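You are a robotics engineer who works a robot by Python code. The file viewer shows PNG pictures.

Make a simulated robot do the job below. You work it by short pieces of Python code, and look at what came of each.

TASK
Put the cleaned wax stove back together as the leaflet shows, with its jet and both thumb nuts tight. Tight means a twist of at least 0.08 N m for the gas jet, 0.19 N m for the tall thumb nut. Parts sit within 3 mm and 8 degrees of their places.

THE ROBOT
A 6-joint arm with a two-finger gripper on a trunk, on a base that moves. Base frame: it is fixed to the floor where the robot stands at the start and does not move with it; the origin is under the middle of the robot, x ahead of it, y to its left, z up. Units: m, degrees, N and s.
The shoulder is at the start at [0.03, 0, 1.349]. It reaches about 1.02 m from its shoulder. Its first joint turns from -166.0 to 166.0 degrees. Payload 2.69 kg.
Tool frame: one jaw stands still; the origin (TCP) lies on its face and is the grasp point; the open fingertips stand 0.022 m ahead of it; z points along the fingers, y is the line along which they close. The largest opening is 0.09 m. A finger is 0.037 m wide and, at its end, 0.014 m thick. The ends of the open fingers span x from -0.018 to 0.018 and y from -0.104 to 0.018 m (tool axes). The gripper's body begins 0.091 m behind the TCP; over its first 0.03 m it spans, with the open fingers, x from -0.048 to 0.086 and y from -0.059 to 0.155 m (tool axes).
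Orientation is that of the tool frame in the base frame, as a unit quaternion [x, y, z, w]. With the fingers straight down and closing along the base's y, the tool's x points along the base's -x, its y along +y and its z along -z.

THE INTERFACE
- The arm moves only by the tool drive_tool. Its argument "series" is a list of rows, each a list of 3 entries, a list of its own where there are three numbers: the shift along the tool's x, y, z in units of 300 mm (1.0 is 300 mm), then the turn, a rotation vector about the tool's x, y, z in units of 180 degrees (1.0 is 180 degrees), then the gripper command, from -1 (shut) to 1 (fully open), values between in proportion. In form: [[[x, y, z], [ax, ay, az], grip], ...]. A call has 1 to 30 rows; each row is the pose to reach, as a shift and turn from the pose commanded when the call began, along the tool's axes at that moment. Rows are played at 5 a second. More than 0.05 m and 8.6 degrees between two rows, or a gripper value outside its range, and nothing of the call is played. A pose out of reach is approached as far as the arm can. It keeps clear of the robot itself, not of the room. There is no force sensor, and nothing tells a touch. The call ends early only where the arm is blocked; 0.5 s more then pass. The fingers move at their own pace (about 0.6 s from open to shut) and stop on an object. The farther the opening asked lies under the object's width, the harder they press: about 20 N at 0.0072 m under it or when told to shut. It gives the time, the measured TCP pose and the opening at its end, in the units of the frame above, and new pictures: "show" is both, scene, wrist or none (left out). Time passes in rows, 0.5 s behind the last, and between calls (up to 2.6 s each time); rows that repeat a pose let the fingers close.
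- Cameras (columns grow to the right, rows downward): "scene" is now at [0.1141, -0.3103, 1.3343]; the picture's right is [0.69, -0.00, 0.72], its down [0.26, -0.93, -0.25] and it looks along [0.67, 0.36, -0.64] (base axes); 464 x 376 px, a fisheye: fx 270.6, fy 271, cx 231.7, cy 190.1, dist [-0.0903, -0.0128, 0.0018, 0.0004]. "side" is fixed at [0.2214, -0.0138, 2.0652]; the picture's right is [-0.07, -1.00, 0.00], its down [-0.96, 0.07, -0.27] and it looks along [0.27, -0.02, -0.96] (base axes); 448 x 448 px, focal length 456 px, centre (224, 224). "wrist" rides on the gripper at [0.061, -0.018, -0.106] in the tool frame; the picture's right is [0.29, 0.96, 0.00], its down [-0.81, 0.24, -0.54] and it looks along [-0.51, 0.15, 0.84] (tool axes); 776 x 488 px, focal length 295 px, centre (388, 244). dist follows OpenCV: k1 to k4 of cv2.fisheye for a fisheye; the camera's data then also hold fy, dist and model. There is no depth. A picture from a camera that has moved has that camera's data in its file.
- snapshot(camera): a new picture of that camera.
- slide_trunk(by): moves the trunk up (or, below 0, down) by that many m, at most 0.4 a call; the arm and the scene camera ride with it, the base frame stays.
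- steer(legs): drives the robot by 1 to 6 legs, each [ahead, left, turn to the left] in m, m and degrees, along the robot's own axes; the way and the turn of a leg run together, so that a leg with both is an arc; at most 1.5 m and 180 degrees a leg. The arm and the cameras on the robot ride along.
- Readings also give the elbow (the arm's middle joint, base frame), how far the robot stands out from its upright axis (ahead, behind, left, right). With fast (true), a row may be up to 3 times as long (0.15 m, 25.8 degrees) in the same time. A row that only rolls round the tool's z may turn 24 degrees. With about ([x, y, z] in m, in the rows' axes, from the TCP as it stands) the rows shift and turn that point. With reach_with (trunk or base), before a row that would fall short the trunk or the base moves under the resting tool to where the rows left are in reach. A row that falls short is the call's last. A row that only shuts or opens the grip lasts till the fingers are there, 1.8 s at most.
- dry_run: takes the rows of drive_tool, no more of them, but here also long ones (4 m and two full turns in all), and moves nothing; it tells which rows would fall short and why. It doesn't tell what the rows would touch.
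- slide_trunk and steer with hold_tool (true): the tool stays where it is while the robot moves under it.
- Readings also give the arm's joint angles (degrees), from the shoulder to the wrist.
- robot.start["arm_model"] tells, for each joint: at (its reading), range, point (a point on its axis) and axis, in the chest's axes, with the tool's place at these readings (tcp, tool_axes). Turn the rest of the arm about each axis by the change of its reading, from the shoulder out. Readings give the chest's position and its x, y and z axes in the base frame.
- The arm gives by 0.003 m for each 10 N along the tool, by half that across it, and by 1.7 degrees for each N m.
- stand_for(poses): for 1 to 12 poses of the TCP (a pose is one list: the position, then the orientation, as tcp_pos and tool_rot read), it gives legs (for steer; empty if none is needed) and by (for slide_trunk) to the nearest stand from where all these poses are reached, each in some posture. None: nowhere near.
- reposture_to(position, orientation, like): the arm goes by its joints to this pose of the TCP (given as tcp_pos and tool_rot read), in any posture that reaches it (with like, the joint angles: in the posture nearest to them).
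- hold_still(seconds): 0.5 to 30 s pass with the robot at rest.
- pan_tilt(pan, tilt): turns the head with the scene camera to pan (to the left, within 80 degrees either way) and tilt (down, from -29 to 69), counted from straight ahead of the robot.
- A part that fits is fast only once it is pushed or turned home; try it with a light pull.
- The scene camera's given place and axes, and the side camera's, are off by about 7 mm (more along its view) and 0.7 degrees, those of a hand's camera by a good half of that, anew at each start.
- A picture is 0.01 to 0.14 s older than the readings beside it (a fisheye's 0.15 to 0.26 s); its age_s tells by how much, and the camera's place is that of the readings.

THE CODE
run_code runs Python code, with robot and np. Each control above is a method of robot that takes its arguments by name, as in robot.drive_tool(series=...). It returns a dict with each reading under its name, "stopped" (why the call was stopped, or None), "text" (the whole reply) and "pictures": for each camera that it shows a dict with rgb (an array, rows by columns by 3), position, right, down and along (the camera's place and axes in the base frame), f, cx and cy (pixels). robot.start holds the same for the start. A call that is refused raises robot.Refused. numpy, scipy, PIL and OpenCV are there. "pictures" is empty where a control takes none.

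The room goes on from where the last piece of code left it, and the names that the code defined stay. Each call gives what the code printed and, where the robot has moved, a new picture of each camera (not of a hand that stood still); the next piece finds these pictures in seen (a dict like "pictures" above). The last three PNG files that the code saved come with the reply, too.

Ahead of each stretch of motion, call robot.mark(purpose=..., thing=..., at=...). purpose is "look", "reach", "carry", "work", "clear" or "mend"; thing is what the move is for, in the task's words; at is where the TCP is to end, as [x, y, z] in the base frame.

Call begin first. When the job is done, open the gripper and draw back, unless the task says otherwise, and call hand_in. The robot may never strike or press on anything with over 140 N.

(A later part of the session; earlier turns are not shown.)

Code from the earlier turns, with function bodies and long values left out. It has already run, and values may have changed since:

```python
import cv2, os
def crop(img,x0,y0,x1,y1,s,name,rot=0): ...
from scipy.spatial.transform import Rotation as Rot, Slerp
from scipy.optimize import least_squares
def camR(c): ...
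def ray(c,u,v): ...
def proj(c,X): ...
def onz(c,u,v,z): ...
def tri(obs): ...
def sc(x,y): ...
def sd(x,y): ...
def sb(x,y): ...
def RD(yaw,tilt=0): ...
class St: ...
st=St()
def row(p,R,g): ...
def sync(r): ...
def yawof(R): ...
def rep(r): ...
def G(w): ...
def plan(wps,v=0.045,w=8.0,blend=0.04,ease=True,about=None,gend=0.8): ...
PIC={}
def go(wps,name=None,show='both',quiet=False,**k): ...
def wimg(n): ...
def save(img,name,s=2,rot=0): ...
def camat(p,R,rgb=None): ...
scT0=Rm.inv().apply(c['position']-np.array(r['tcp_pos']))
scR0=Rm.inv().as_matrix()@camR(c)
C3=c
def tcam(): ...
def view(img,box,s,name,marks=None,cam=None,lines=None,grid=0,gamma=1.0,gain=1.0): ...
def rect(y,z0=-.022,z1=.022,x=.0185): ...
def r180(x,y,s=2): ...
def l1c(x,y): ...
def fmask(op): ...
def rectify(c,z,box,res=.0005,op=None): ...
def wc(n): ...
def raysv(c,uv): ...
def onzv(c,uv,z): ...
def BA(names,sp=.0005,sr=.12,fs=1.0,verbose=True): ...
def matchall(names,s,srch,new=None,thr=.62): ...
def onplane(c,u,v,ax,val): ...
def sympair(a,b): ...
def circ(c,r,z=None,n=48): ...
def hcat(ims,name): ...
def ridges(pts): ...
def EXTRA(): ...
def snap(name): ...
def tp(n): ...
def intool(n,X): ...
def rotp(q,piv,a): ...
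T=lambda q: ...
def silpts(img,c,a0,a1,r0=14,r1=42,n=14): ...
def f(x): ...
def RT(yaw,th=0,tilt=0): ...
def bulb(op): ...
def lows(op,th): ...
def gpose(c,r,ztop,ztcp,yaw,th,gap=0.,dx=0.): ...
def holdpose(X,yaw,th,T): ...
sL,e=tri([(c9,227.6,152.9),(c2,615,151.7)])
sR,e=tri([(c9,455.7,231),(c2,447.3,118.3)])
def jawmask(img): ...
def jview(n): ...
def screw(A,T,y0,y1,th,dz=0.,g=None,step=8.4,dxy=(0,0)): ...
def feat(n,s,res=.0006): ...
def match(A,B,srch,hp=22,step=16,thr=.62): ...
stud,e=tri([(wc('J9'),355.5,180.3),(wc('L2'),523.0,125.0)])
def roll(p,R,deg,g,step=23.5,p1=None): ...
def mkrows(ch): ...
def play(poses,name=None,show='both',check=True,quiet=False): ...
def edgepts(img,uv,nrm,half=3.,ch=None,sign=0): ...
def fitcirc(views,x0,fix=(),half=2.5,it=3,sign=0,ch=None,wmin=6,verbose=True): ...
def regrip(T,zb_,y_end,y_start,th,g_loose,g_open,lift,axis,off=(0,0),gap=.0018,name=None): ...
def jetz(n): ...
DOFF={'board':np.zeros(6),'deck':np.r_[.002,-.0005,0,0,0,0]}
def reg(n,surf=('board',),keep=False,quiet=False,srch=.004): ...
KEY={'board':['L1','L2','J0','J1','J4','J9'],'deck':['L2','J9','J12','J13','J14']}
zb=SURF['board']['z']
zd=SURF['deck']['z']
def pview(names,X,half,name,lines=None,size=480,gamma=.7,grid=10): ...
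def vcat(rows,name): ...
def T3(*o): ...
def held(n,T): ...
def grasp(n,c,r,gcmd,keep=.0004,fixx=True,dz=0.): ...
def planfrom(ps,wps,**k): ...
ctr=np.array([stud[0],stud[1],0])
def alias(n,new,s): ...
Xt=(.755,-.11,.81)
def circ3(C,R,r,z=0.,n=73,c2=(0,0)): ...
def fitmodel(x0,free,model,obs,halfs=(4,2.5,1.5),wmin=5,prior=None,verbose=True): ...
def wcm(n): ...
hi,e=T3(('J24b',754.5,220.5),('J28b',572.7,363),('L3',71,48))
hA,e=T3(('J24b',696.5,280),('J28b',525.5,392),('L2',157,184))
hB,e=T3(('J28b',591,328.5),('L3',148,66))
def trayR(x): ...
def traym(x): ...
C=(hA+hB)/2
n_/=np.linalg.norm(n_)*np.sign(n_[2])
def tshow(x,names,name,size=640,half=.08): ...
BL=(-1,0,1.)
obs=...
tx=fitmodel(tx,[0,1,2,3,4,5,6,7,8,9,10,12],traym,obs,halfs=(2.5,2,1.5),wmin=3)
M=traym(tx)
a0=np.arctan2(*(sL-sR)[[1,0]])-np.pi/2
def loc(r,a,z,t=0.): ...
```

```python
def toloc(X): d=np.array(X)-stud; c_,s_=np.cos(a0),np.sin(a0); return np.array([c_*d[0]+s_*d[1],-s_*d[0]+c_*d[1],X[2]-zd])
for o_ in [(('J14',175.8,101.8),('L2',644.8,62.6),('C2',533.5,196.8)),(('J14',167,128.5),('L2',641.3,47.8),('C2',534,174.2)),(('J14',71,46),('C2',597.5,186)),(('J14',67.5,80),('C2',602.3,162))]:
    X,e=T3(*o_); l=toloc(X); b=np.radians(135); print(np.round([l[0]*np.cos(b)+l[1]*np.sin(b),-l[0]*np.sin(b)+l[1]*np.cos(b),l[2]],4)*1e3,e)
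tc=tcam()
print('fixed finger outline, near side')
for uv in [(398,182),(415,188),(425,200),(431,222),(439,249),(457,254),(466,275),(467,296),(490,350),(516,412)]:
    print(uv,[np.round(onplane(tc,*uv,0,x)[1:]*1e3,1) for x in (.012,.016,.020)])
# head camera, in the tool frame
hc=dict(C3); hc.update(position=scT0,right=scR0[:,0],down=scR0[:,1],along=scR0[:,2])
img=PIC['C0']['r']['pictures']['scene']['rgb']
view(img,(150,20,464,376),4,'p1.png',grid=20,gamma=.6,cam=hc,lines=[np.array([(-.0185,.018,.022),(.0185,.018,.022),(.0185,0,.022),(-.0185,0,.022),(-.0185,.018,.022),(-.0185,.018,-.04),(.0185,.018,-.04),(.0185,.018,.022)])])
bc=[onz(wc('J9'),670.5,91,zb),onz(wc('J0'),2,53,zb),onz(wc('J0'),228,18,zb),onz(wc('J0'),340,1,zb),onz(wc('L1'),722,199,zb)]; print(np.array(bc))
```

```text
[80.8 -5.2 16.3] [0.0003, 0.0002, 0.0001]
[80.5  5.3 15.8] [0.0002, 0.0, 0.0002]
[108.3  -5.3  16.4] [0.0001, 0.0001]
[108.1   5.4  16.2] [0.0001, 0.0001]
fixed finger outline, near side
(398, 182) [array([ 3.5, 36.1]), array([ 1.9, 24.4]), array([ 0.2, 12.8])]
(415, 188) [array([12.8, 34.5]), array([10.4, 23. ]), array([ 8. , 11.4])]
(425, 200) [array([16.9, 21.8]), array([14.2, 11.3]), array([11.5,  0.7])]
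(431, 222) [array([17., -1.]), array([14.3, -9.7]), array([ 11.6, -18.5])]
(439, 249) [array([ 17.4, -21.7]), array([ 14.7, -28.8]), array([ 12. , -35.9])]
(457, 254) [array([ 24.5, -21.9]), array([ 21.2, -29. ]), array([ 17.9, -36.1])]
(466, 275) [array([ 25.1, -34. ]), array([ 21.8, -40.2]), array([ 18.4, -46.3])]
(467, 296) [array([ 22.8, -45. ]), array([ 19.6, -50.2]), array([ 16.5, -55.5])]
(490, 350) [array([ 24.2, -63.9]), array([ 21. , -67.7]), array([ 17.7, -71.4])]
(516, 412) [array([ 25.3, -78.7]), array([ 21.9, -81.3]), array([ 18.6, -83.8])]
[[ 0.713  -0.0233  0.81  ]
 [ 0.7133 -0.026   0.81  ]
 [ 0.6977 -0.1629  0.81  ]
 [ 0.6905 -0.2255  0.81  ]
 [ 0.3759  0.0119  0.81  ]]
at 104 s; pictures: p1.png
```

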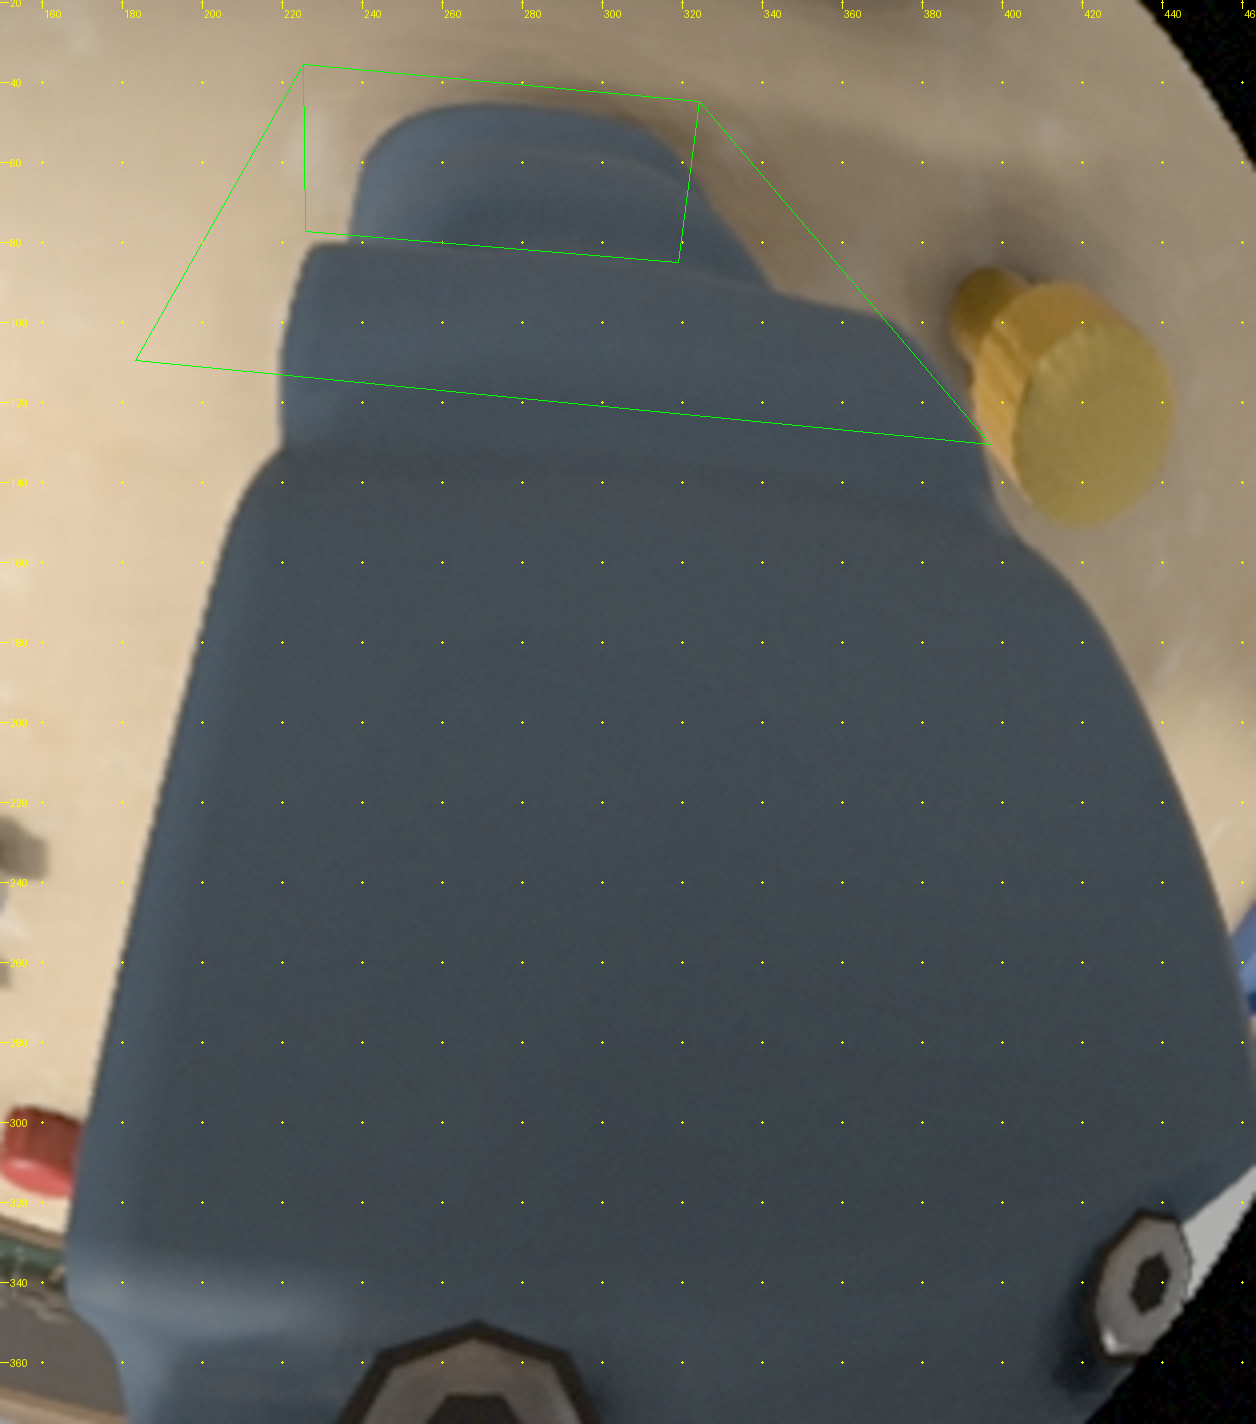

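```python
zt=.7992
Rt=trayR(tx); al=np.radians(115.3); rimb=tx[:3]+Rt.apply([tx[6]*np.cos(al),tx[6]*np.sin(al),0]); rimt=rimb+Rt.apply([0,0,tx[7]])
phi=np.degrees(np.arctan2(*(rimb-tx[:3])[[1,0]])); yawT=(phi-90)%360; print(rimb,rimt,phi,yawT)
Rg=RT(yawT,1); pg=np.array([rimt[0],rimt[1],zt+.0222])+RD(yawT).apply([0,.0018,0])
hov=pg+[0,0,.026]
robot.mark(purpose='clear',thing='black collar',at=list(map(float,st.p+[0,0,.06])))
p0=st.p+RD(15).apply([0,.001,0])+[0,0,.0008]
ps=[(p0,st.R,G(.036)),(p0,st.R,G(.036))]
ps=planfrom(ps,[(p0+[0,0,.02],None,None,.015),(p0+[0,0,.06],None,None,.035)],ease=False,blend=.005)
ps2=planfrom(ps,[((.62,.06,.95),RT(60,2),G(.02)),((.71,-.15,.92),RT(145,1),G(.009)),(hov,Rg,G(.009),.02)],blend=.05,w=8.3)[len(ps):]
print(robot.dry_run(series=mkrows(ps[-1:]+ps2[::2]+[ps2[-1],(pg,Rg,G(.009))]))['text'])
play(ps,None,show=None,quiet=True)
robot.mark(purpose='reach',thing='blue tray',at=list(map(float,pg)))
r=play(ps2,'T0'); reg('T0',('board',))
M=traym(tx); view(wimg('T0'),(0,0,520,330),3.6,'p1.png',cam=wc('T0'),lines=[M[k] for k in ('top','topin','c','A','B','I')],grid=20,gamma=.8)
```

```text
[ 0.7366 -0.1848  0.8067] [ 0.7377 -0.1849  0.8184] -103.11614070046583 166.88385929953415
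every row is in reach
t 111.0 tcp [ 0.7405 -0.1879  0.8475] yaw 166.7 err mm [ 3.2 -1.2  0.1] rot err [ 0.16 -0.25 -0.21] open 0.0099 J [3.9, 71.2, 0.0, 59.5, -1.1, 49.0, -169.8] chestz 1.2098 stop None
T0 board matches 569 med 0.14 d mm [ 1.93 -1.26 -0.45] deg [ 0.05 -0.23  0.  ]
at 111 s; pictures: scene, wrist, side, p1.png
```

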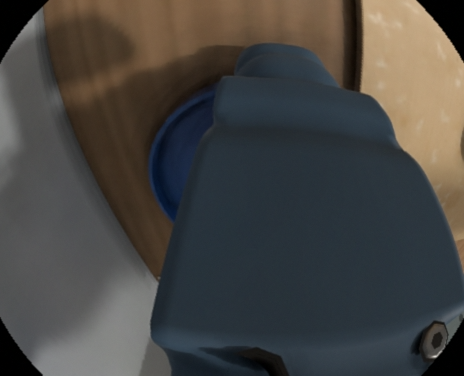

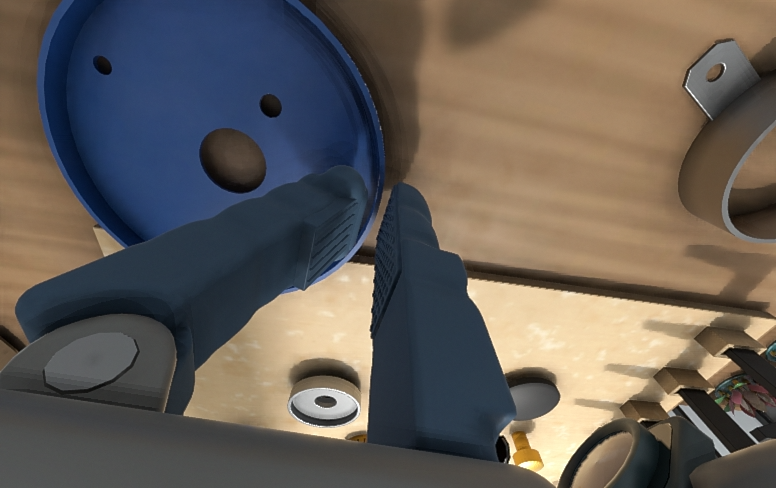

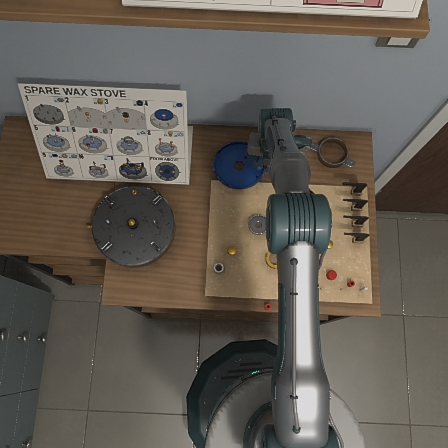

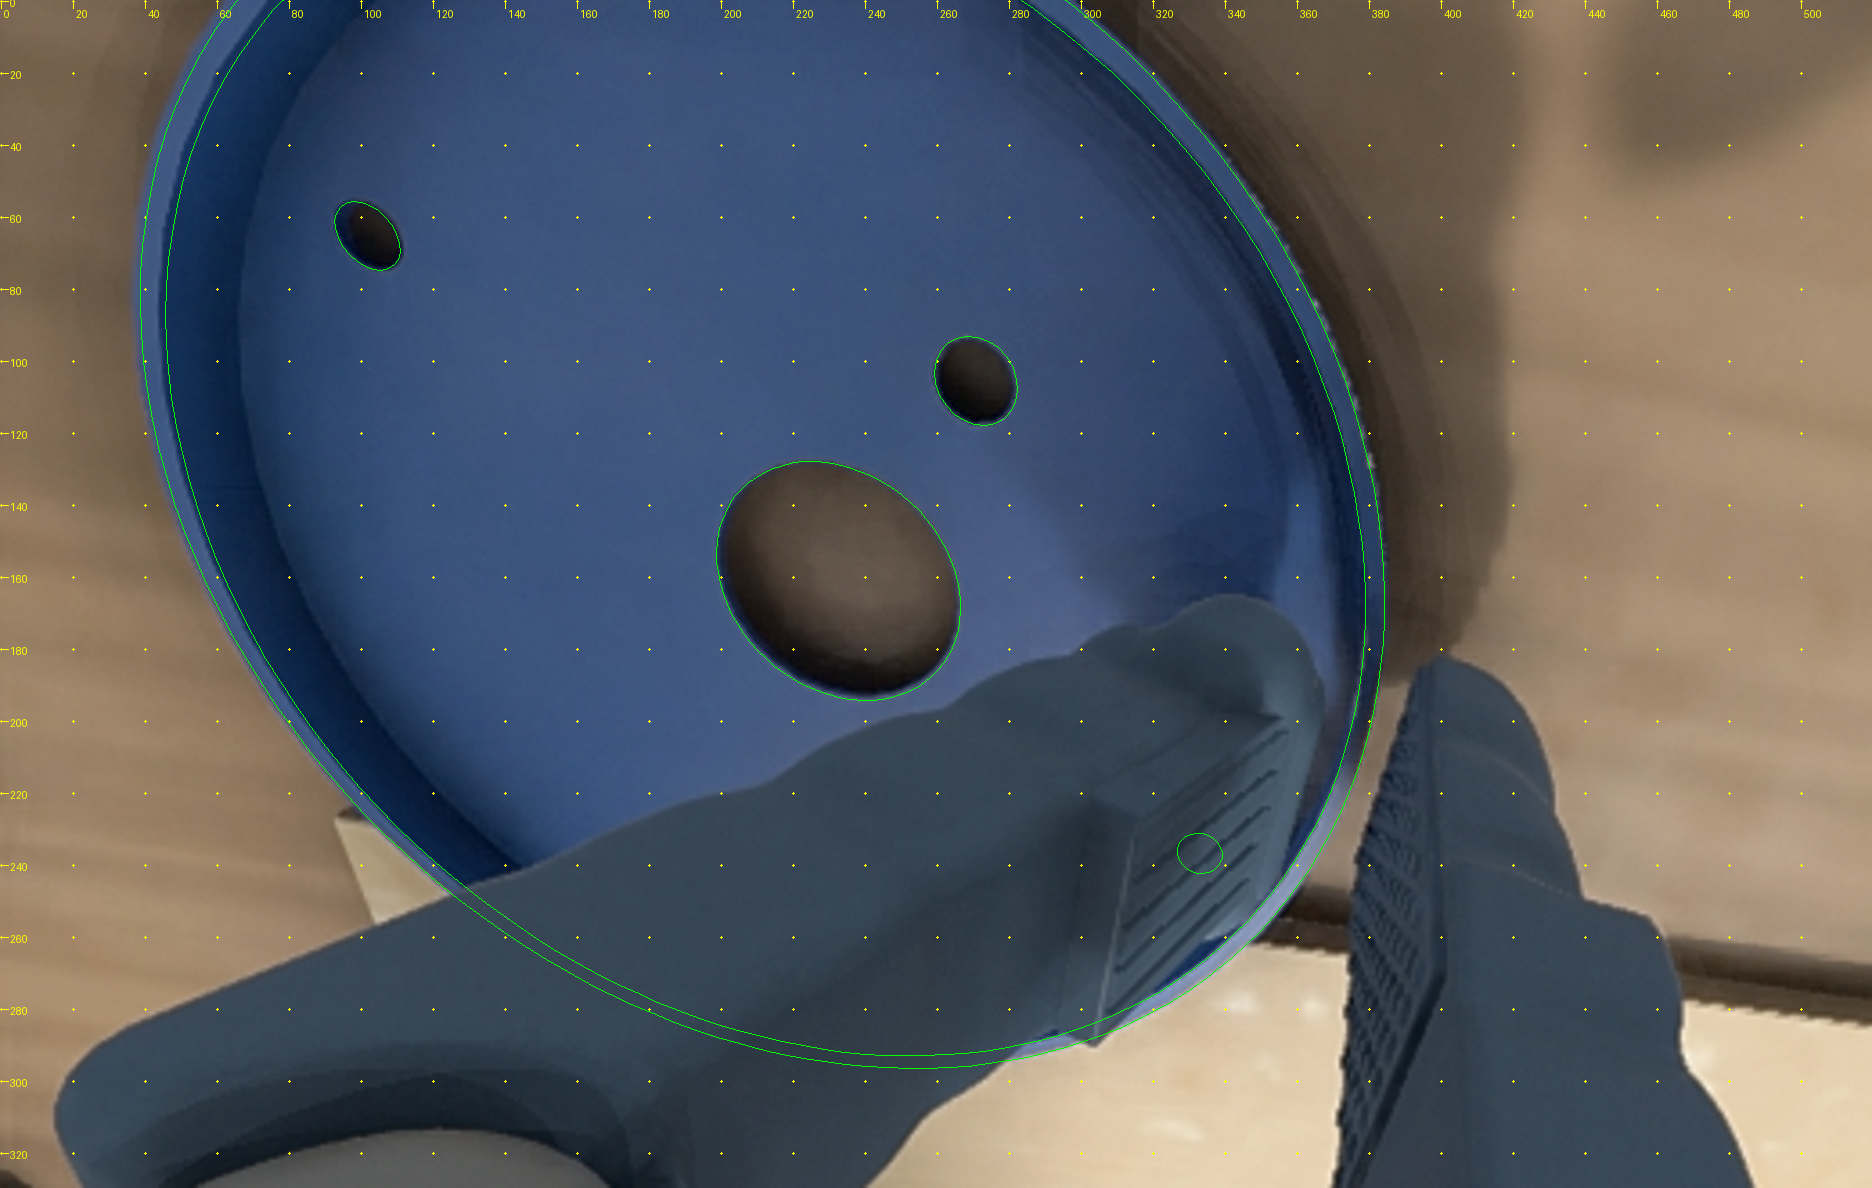

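```python
c=wcm('T0')
obsT=[(c,'top',(130,215),-1,BL),(c,'top',(-60,40),-1,BL),(c,'topin',(130,215),1),(c,'topin',(0,40),1),(c,'c',None,1,BL),(c,'I',None,1,BL),(c,'B',None,1,BL),(c,'flo',(150,215),-1)]
tx=fitmodel(tx,[0,1,2,3,4,5,6,7,8,9,10,11,12,13,14],traym,obs+obsT+obsT,halfs=(2.5,2,1.5),wmin=2)
print(np.round(tx*1e3,2),np.degrees(tx[3:6])); M=traym(tx); print('lowest',M['bot'][:,2].min())
TR=tx.copy()
# bench height from the board's side face
o_,d_=ray(c,560,283.7); P1=onz(c,560,283.7,zb); print('board edge',P1)
Rt=trayR(tx); rimb=tx[:3]+Rt.apply([tx[6]*np.cos(al),tx[6]*np.sin(al),0]); rimt=rimb+Rt.apply([0,0,tx[7]]); print(rimb,rimt,intool('T0',rimt)*1e3)
hcat([view(wimg('T0'),(520,255,600,305),10,None,grid=5,gamma=.5,cam=c,lines=[np.array([(.713,-.0247,z),(.66,-.49,z)]) for z in (zb,.7992)])],'p1.png')
```

```text
fit n 1100 med 0.16
[ 754.43 -109.81  805.88   10.3    86.45 2469.55   77.18   11.74    2.59    1.71   16.22    3.53    4.95   63.13   35.08] [  0.5899   4.9529 141.4948]
lowest 0.7991673851202559
board edge [ 0.6868 -0.3065  0.81  ]
[ 0.7368 -0.185   0.8066] [ 0.7378 -0.1851  0.8183] [-2.0883 -2.9007 28.5789]
at 111 s; pictures: p1.png
```

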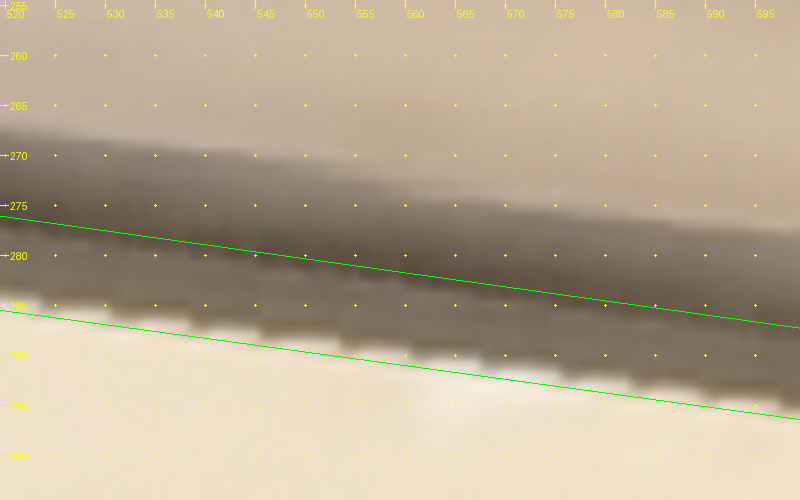

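```python
sh=RD(yawT).apply([-.0019,-.0012,0]); zc=tp('T0')[0][2]
p1=st.p+sh+[0,0,-.005]; p2=st.p+sh+[0,0,(.8+.0222)-zc-.0003]
r=go([(p1,None,None,.005),(p2,None,None,.007)],'T1',ease=False,blend=.001); reg('T1',('board',))
def trayobs(n):
    c=wcm(n); return [(c,'top',(130,215),-1,BL),(c,'top',(-10,50),-1,BL),(c,'topin',(130,215),1),(c,'topin',(0,50),1),(c,'c',None,1,BL),(c,'I',None,1,BL),(c,'B',None,1,BL),(c,'flo',(150,215),-1)]
t1=fitmodel(tx,range(6),traym,trayobs('T1'),halfs=(4,2,1.5),wmin=2); print(np.round(t1[:3]*1e3,2),np.degrees(t1[3:6]))
Rt=trayR(t1); rimb=t1[:3]+Rt.apply([t1[6]*np.cos(al),t1[6]*np.sin(al),0]); rimt=rimb+Rt.apply([0,0,t1[7]]); print(intool('T1',rimb)*1e3,intool('T1',rimt)*1e3,tp('T1')[0])
M=traym(t1); view(wimg('T1'),(0,0,520,330),3.6,'p1.png',cam=wc('T1'),lines=[M[k] for k in ('top','topin','c','A','B','I')],grid=20,gamma=.8)
```

```text
t 112.1 tcp [ 0.7376 -0.1857  0.8228] yaw 166.7 err mm [ 1.9 -0.6  0.4] rot err [ 0.18 -0.14 -0.21] open 0.0099 J [3.7, 73.6, 0.0, 58.5, -1.0, 47.7, -169.5] chestz 1.2098 stop None
T1 board matches 485 med 0.15 d mm [1.48 0.14 0.29] deg [ 0.14 -0.14 -0.04]
fit n 179 med 0.11
[ 754.67 -109.55  805.56] [  0.8618   4.8313 141.3537]
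[-0.4065 -0.4205 16.7029] [ 0.6177 -0.3041  5.0104] [ 0.7372 -0.1849  0.8226]
at 112 s; pictures: scene, wrist, side, p1.png
```

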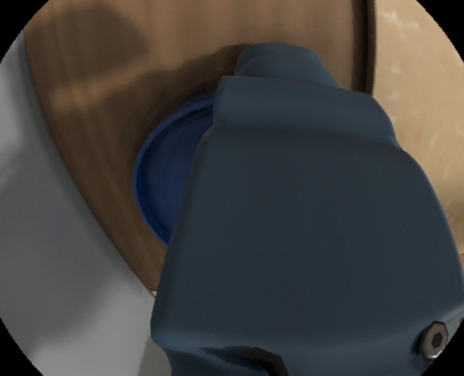

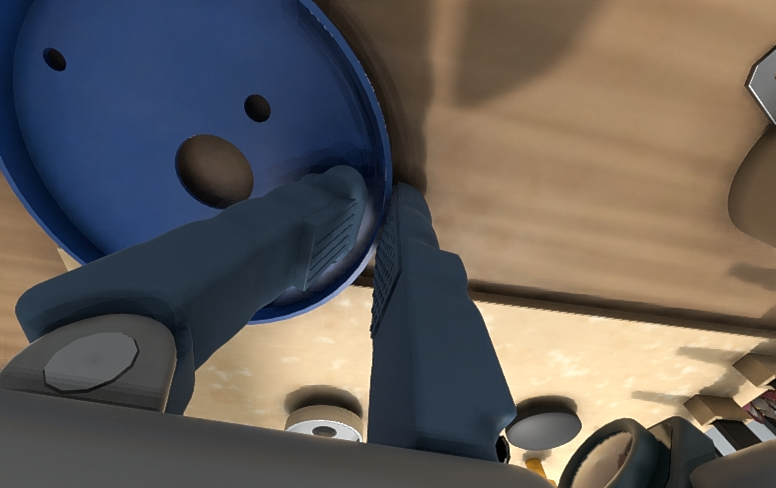

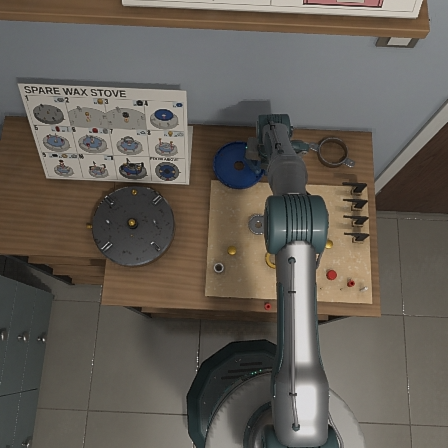

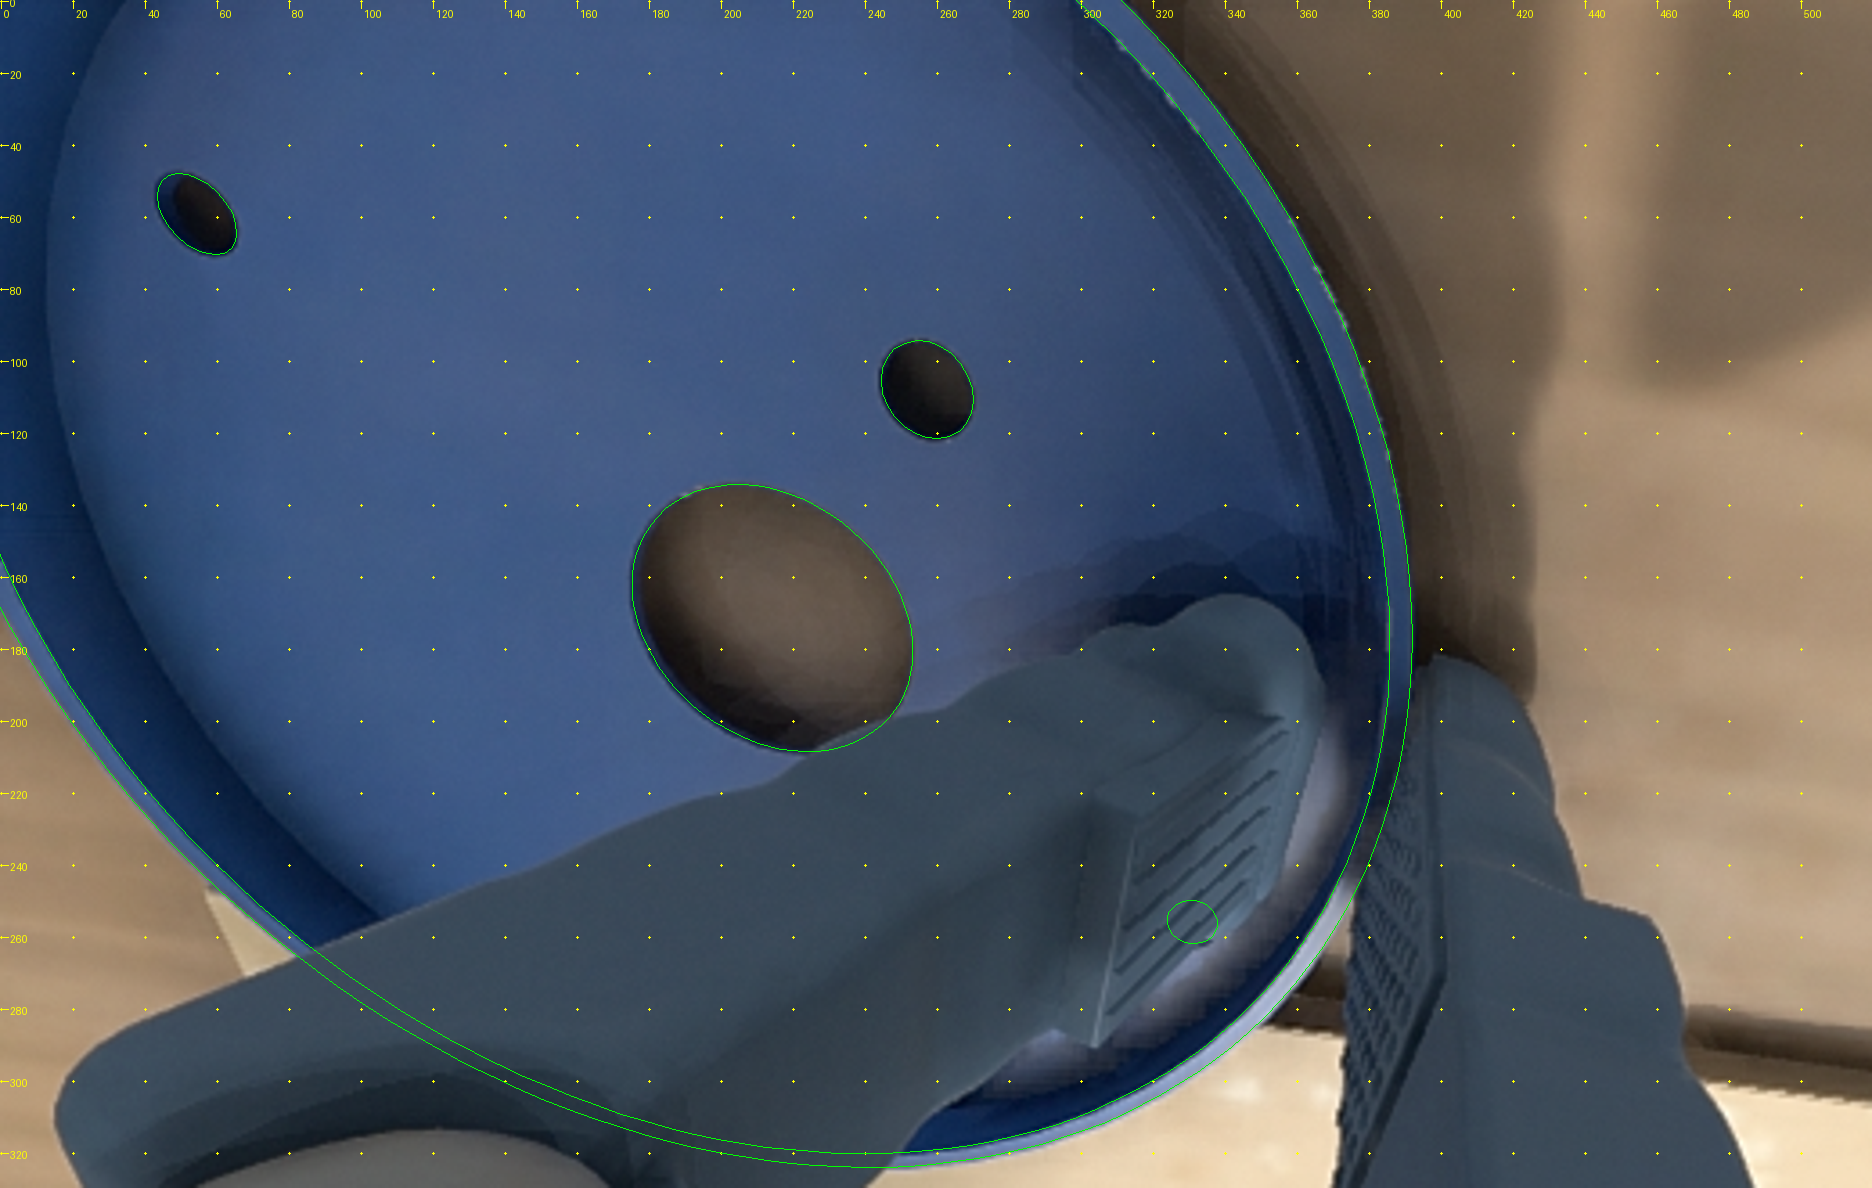

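```python
p=st.p+[0,0,-.0007]
r=play([(p,st.R,G(.005)),(p,st.R,-1),(p,st.R,-1),(p,st.R,-1)],'T2'); reg('T2',('board',))
def trayinfo(n,x0):
    t=fitmodel(x0,range(6),traym,trayobs(n),halfs=(6,3,2,1.5),wmin=2); print(np.round(t[:3]*1e3,2),np.degrees(t[3:6]))
    Rt=trayR(t); rimb=t[:3]+Rt.apply([t[6]*np.cos(al),t[6]*np.sin(al),0]); rimt=rimb+Rt.apply([0,0,t[7]]); print('rim bottom, top in tool',intool(n,rimb)*1e3,intool(n,rimt)*1e3,'normal in tool',tp(n)[1].inv().apply(Rt.apply([0,0,1])))
    M=traym(t); view(wimg(n),(0,0,520,330),3,'p1.png',cam=wc(n),lines=[M[k] for k in ('top','topin','c','A','B','I')],grid=20,gamma=.8); return t
t2=trayinfo('T2',t1)
```

```text
t 113.4 tcp [ 0.7366 -0.1859  0.823 ] yaw 166.6 err mm [ 0.9 -0.8  1.3] rot err [ 0.08 -0.01 -0.32] open 0.0024 J [3.7, 73.9, 0.0, 58.0, -1.2, 48.0, -169.4] chestz 1.2098 stop None
T2 board matches 461 med 0.15 d mm [ 1.78  0.16 -0.25] deg [ 0.02 -0.04 -0.04]
fit n 183 med 0.11
[ 754.75 -109.73  805.69] [  0.7482   4.8278 141.3788]
rim bottom, top in tool [-0.513  -0.2067 15.1878] [ 0.4915 -0.0833  3.4936] normal in tool [ 0.0856  0.0105 -0.9963]
at 113 s; pictures: scene, wrist, side, p1.png
```

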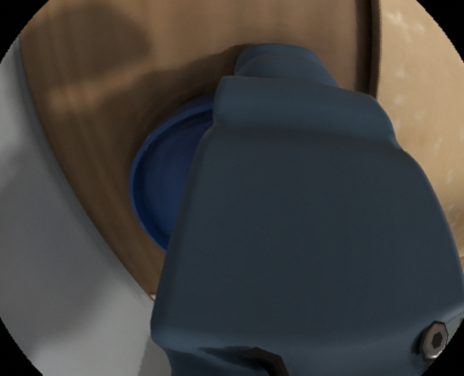

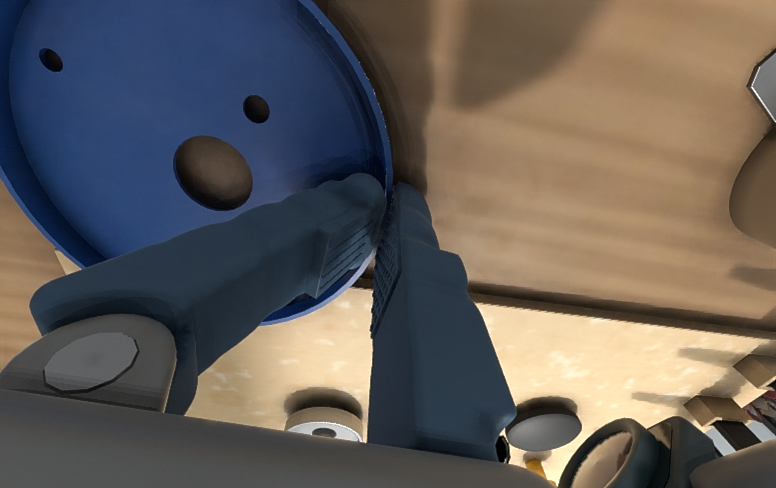

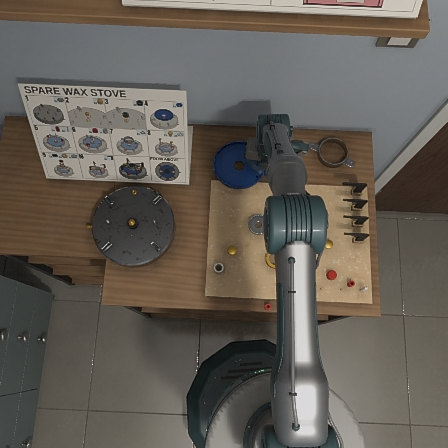

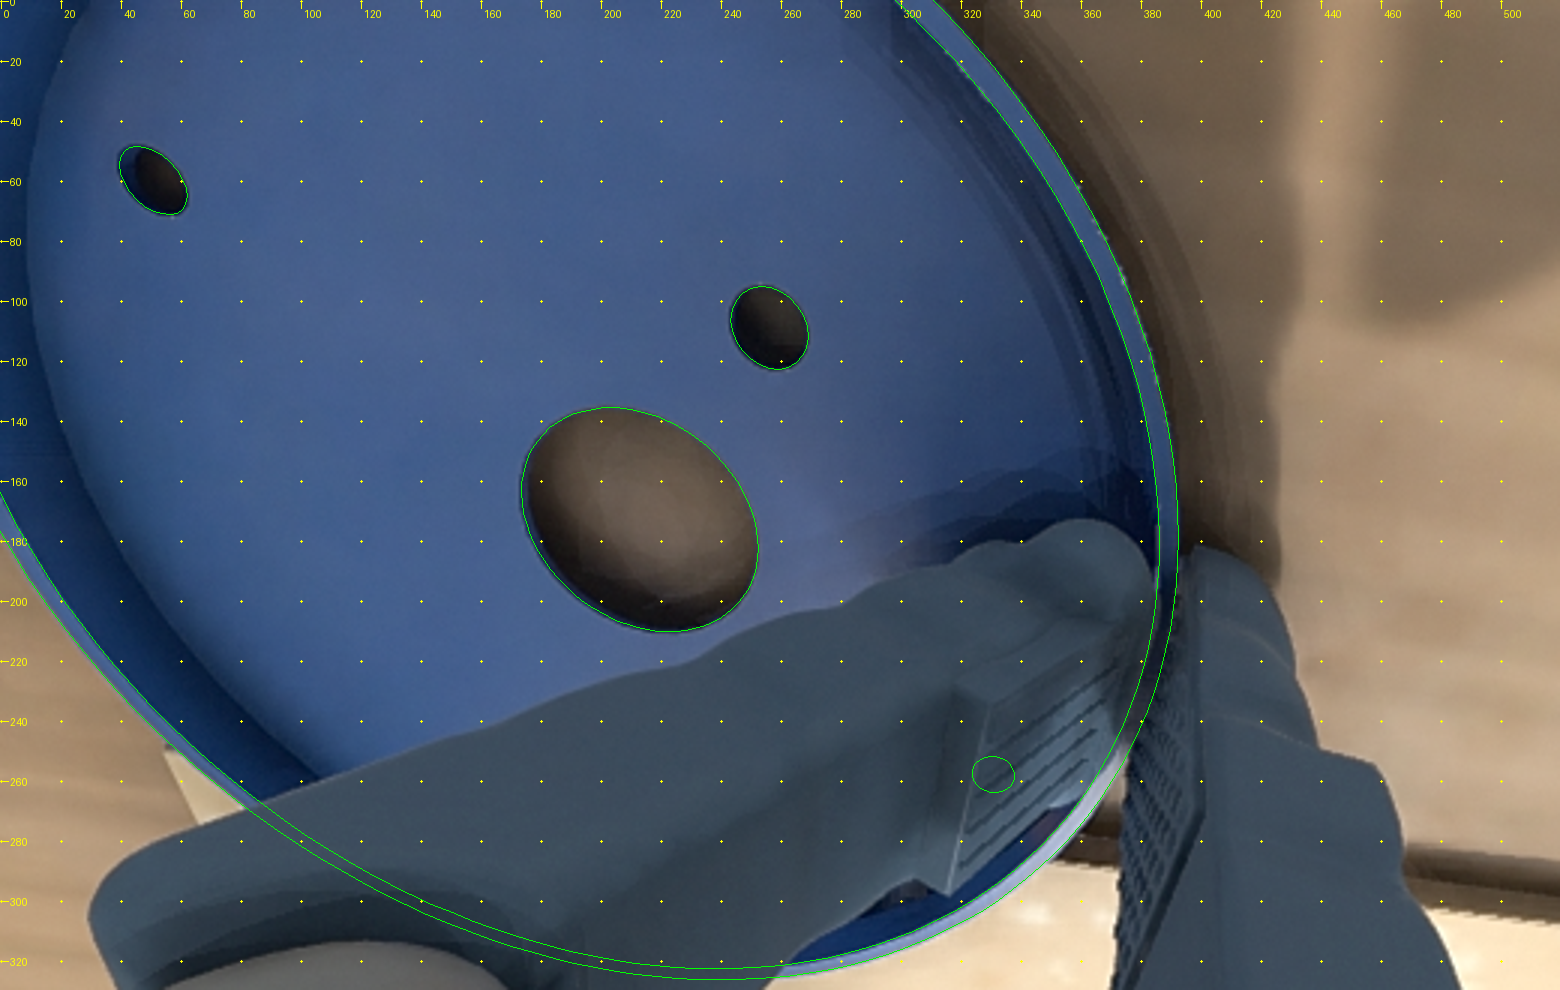

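```python
robot.mark(purpose='carry',thing='blue tray',at=[0.555,0.27,0.87])
def totool(n,t):
    p,R=tp(n); return R.inv().apply(t[:3]-p),R.inv()*trayR(t)
def fromtool(n,TT,t):
    p,R=tp(n); C=p+R.apply(TT[0]); Rw=R*TT[1]; z=Rw.apply([0,0,1]); ax=np.cross([0,0,1],z); tv=ax/ (np.linalg.norm(ax)+1e-12)*np.arcsin(np.linalg.norm(ax))
    yaw=(Rot.from_rotvec(tv).inv()*Rw).as_rotvec()[2]; o=t.copy(); o[:6]=[*C,tv[0],tv[1],yaw]; return o
TT=totool('T2',t2)
r=go([(st.p+[0,0,.015],None,None)],'T3',v=.004,ease=False); reg('T3',('board',))
t3=trayinfo('T3',fromtool('T3',TT,t2))
```

```text
t 114.6 tcp [ 0.7373 -0.186   0.8372] yaw 166.6 err mm [ 1.6 -0.9  0.5] rot err [-0.03  0.12 -0.32] open 0.0024 J [3.7, 72.2, 0.0, 59.2, -1.2, 48.5, -169.4] chestz 1.2098 stop None
T3 board matches 500 med 0.15 d mm [ 1.65  0.07 -0.65] deg [-0.03  0.01 -0.01]
fit n 185 med 0.17
[ 754.48 -109.87  819.53] [  0.2516   4.9943 141.4427]
rim bottom, top in tool [-0.5086 -0.1435 15.2547] [ 0.4987 -0.1148  3.5601] normal in tool [ 0.0858  0.0024 -0.9963]
at 115 s; pictures: scene, wrist, side, p1.png
```

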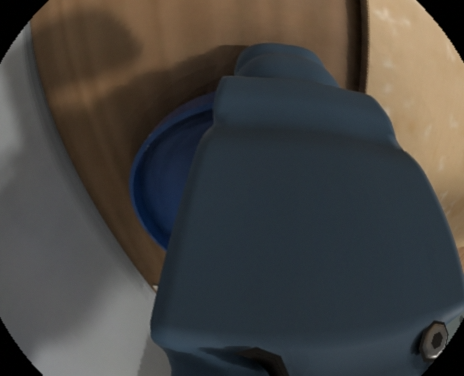

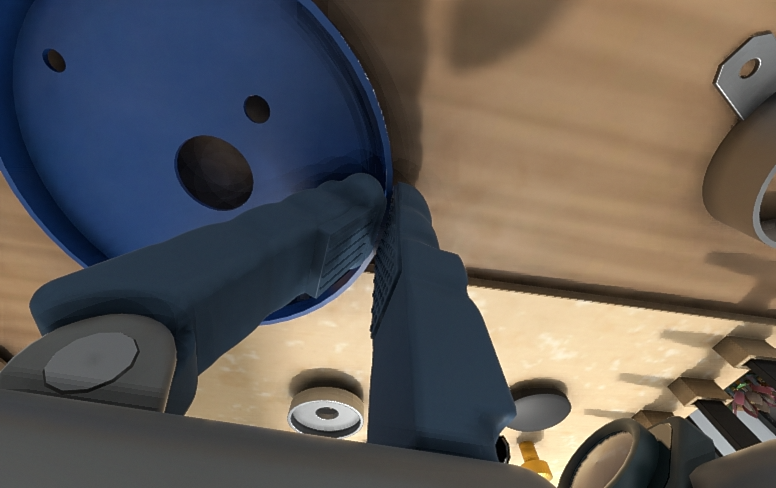

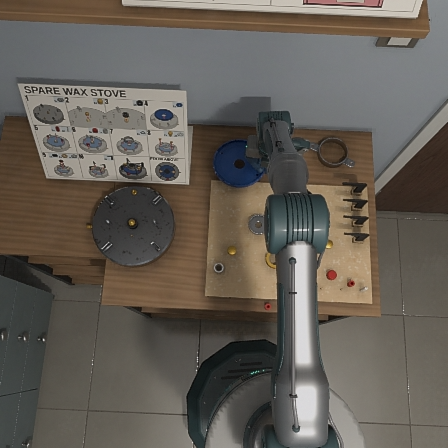

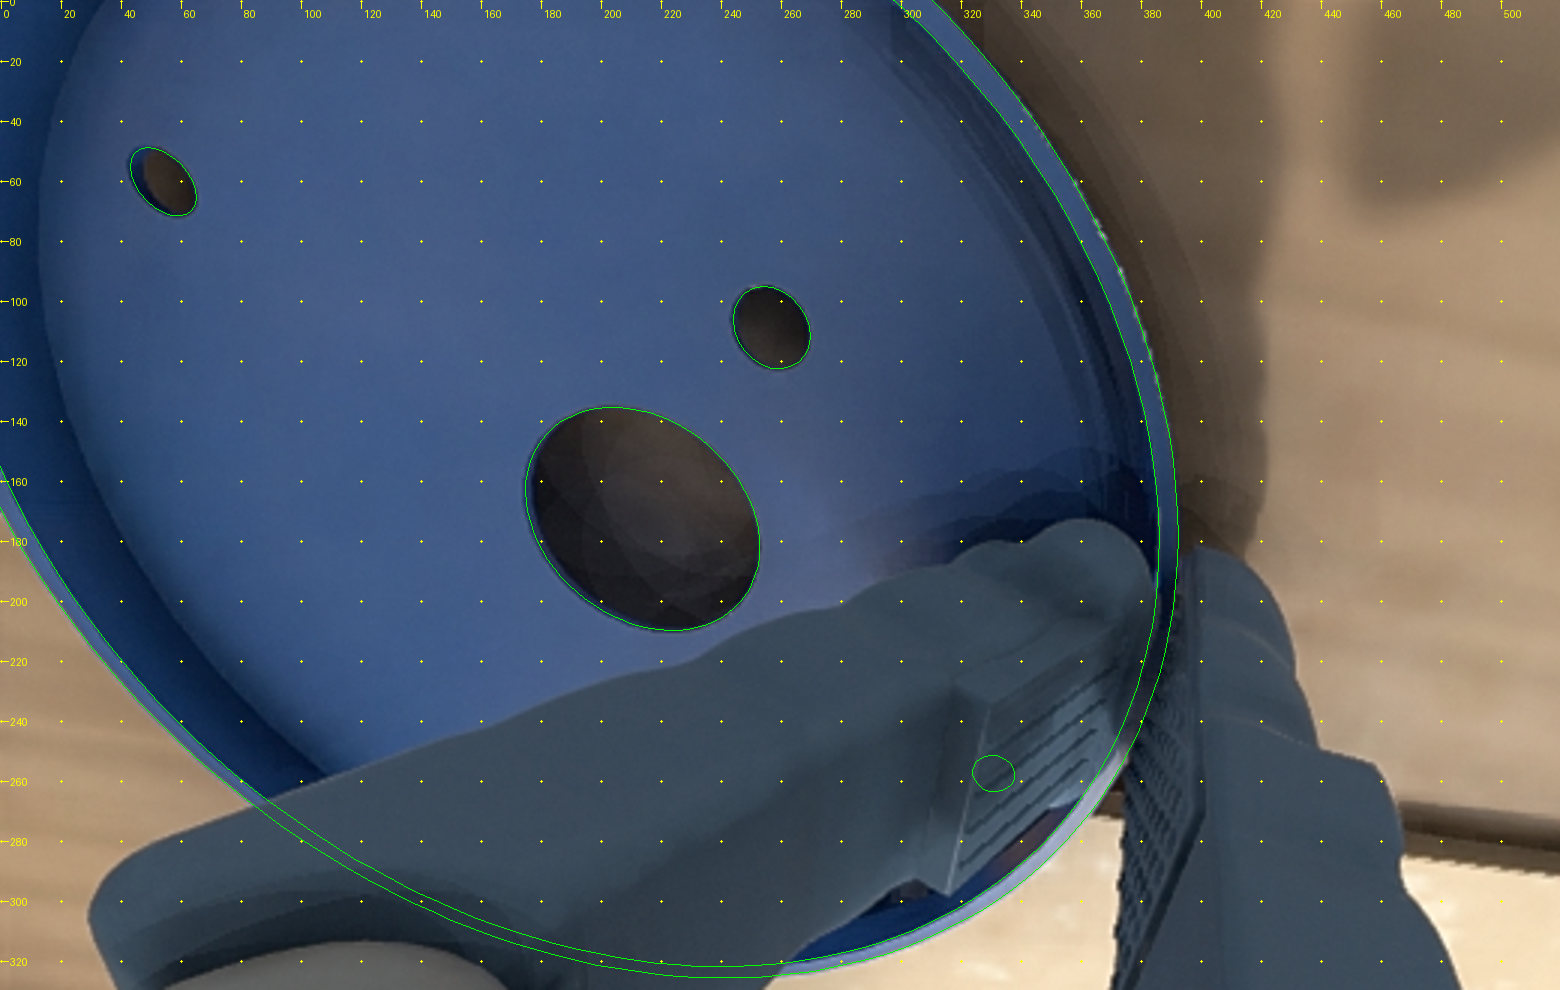

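```python
TT=totool('T3',t3)
def planobj(TT,wps,**k):
    "plan for a held part's own frame; TT=(origin in tool, rotation in tool)"
    sv=(st.p,st.R); st.p,st.R=sv[0]+sv[1].apply(TT[0]),sv[1]*TT[1]
    try: ps=plan(wps,**k)
    finally: st.p,st.R=sv
    return [(p-(R*TT[1].inv()).apply(TT[0]),R*TT[1].inv(),g) for p,R,g in ps]
RZ=lambda a:Rot.from_euler('z',a,degrees=True)
DOFF['deck']=np.r_[.0027,0,-.0004,0,0,0]
tgt=ctr+[0,0,.884+.005]-DOFF['deck'][:3]; c0=st.p+st.R.apply(TT[0]); A0=np.degrees(a0)
ps=planobj(TT,[(c0+[-.01,0,.05],RZ(135),None,.02),((.67,-.02,.925),RZ(80),None),((.585,.17,.925),RZ(5),None),(tgt+[0,0,.015],RZ(A0),None,.02),(tgt,RZ(A0),None,.008)],v=.033,w=7.5,blend=[.025,.05,.02,.005])
print(len(ps))
r=play(ps,'T4')
def bluemask(n):
    f=wimg(n).astype(np.float32); return cv2.dilate((((f[...,2]-f[...,0])/(f.sum(-1)+30))>.13).astype(np.uint8),np.ones((5,5),np.uint8))
PIC['T4']['mask']=bluemask('T4'); reg('T4',('deck',))
t4=trayinfo('T4',fromtool('T4',TT,t3))
def holes(t): R=trayR(t); return t[:3]+R.apply([0,t[13],0]),t[:3]+R.apply([0,-t[13],0])
hA,hB=holes(t4); print('A-sL',(hA-sL)*1e3,'B-sR',(hB-sR)*1e3,'yaw',np.degrees(t4[5]-a0))
M=traym(t4); view(wimg('T4'),(0,0,776,400),2.4,'p1.png',cam=wc('T4'),lines=[M[k] for k in ('top','c','A','B','I')]+[circ(sL,.003),circ(sR,.003),circ(stud,.015,zd+.014),circ(stud,.0025,.8695),np.array([loc(r_,135,zd+.0162,t_) for r_,t_ in ((.0806,-.0053),(.0806,.0053),(.1082,.0053),(.1082,-.0053),(.0806,-.0053))])],gamma=.8)
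```

```text
24
t 120.5 tcp [0.5576 0.2726 0.9034] yaw 22.2 err mm [ 3.5  0.6 -1.2] rot err [ 0.26 -0.11 -0.07] open 0.0024 J [-37.3, 62.1, 0.0, 69.8, 1.9, 52.5, 13.9] chestz 1.2088 stop None
T4 deck matches 46 med 0.21 d mm [2.78 2.02 0.63] deg [0.06 0.03 0.15]
fit n 189 med 0.19
[585.49 202.16 890.03] [ 0.2166  0.0287 -3.1504]
rim bottom, top in tool [-0.7237 -0.191  14.9423] [ 0.2971 -0.1921  3.2488] normal in tool [ 0.087  -0.0001 -0.9962]
A-sL [0.8657 1.7732 6.1799] B-sR [0.972  2.4456 5.8994] yaw 0.031276756208011035
at 120 s; pictures: scene, wrist, side, p1.png
```

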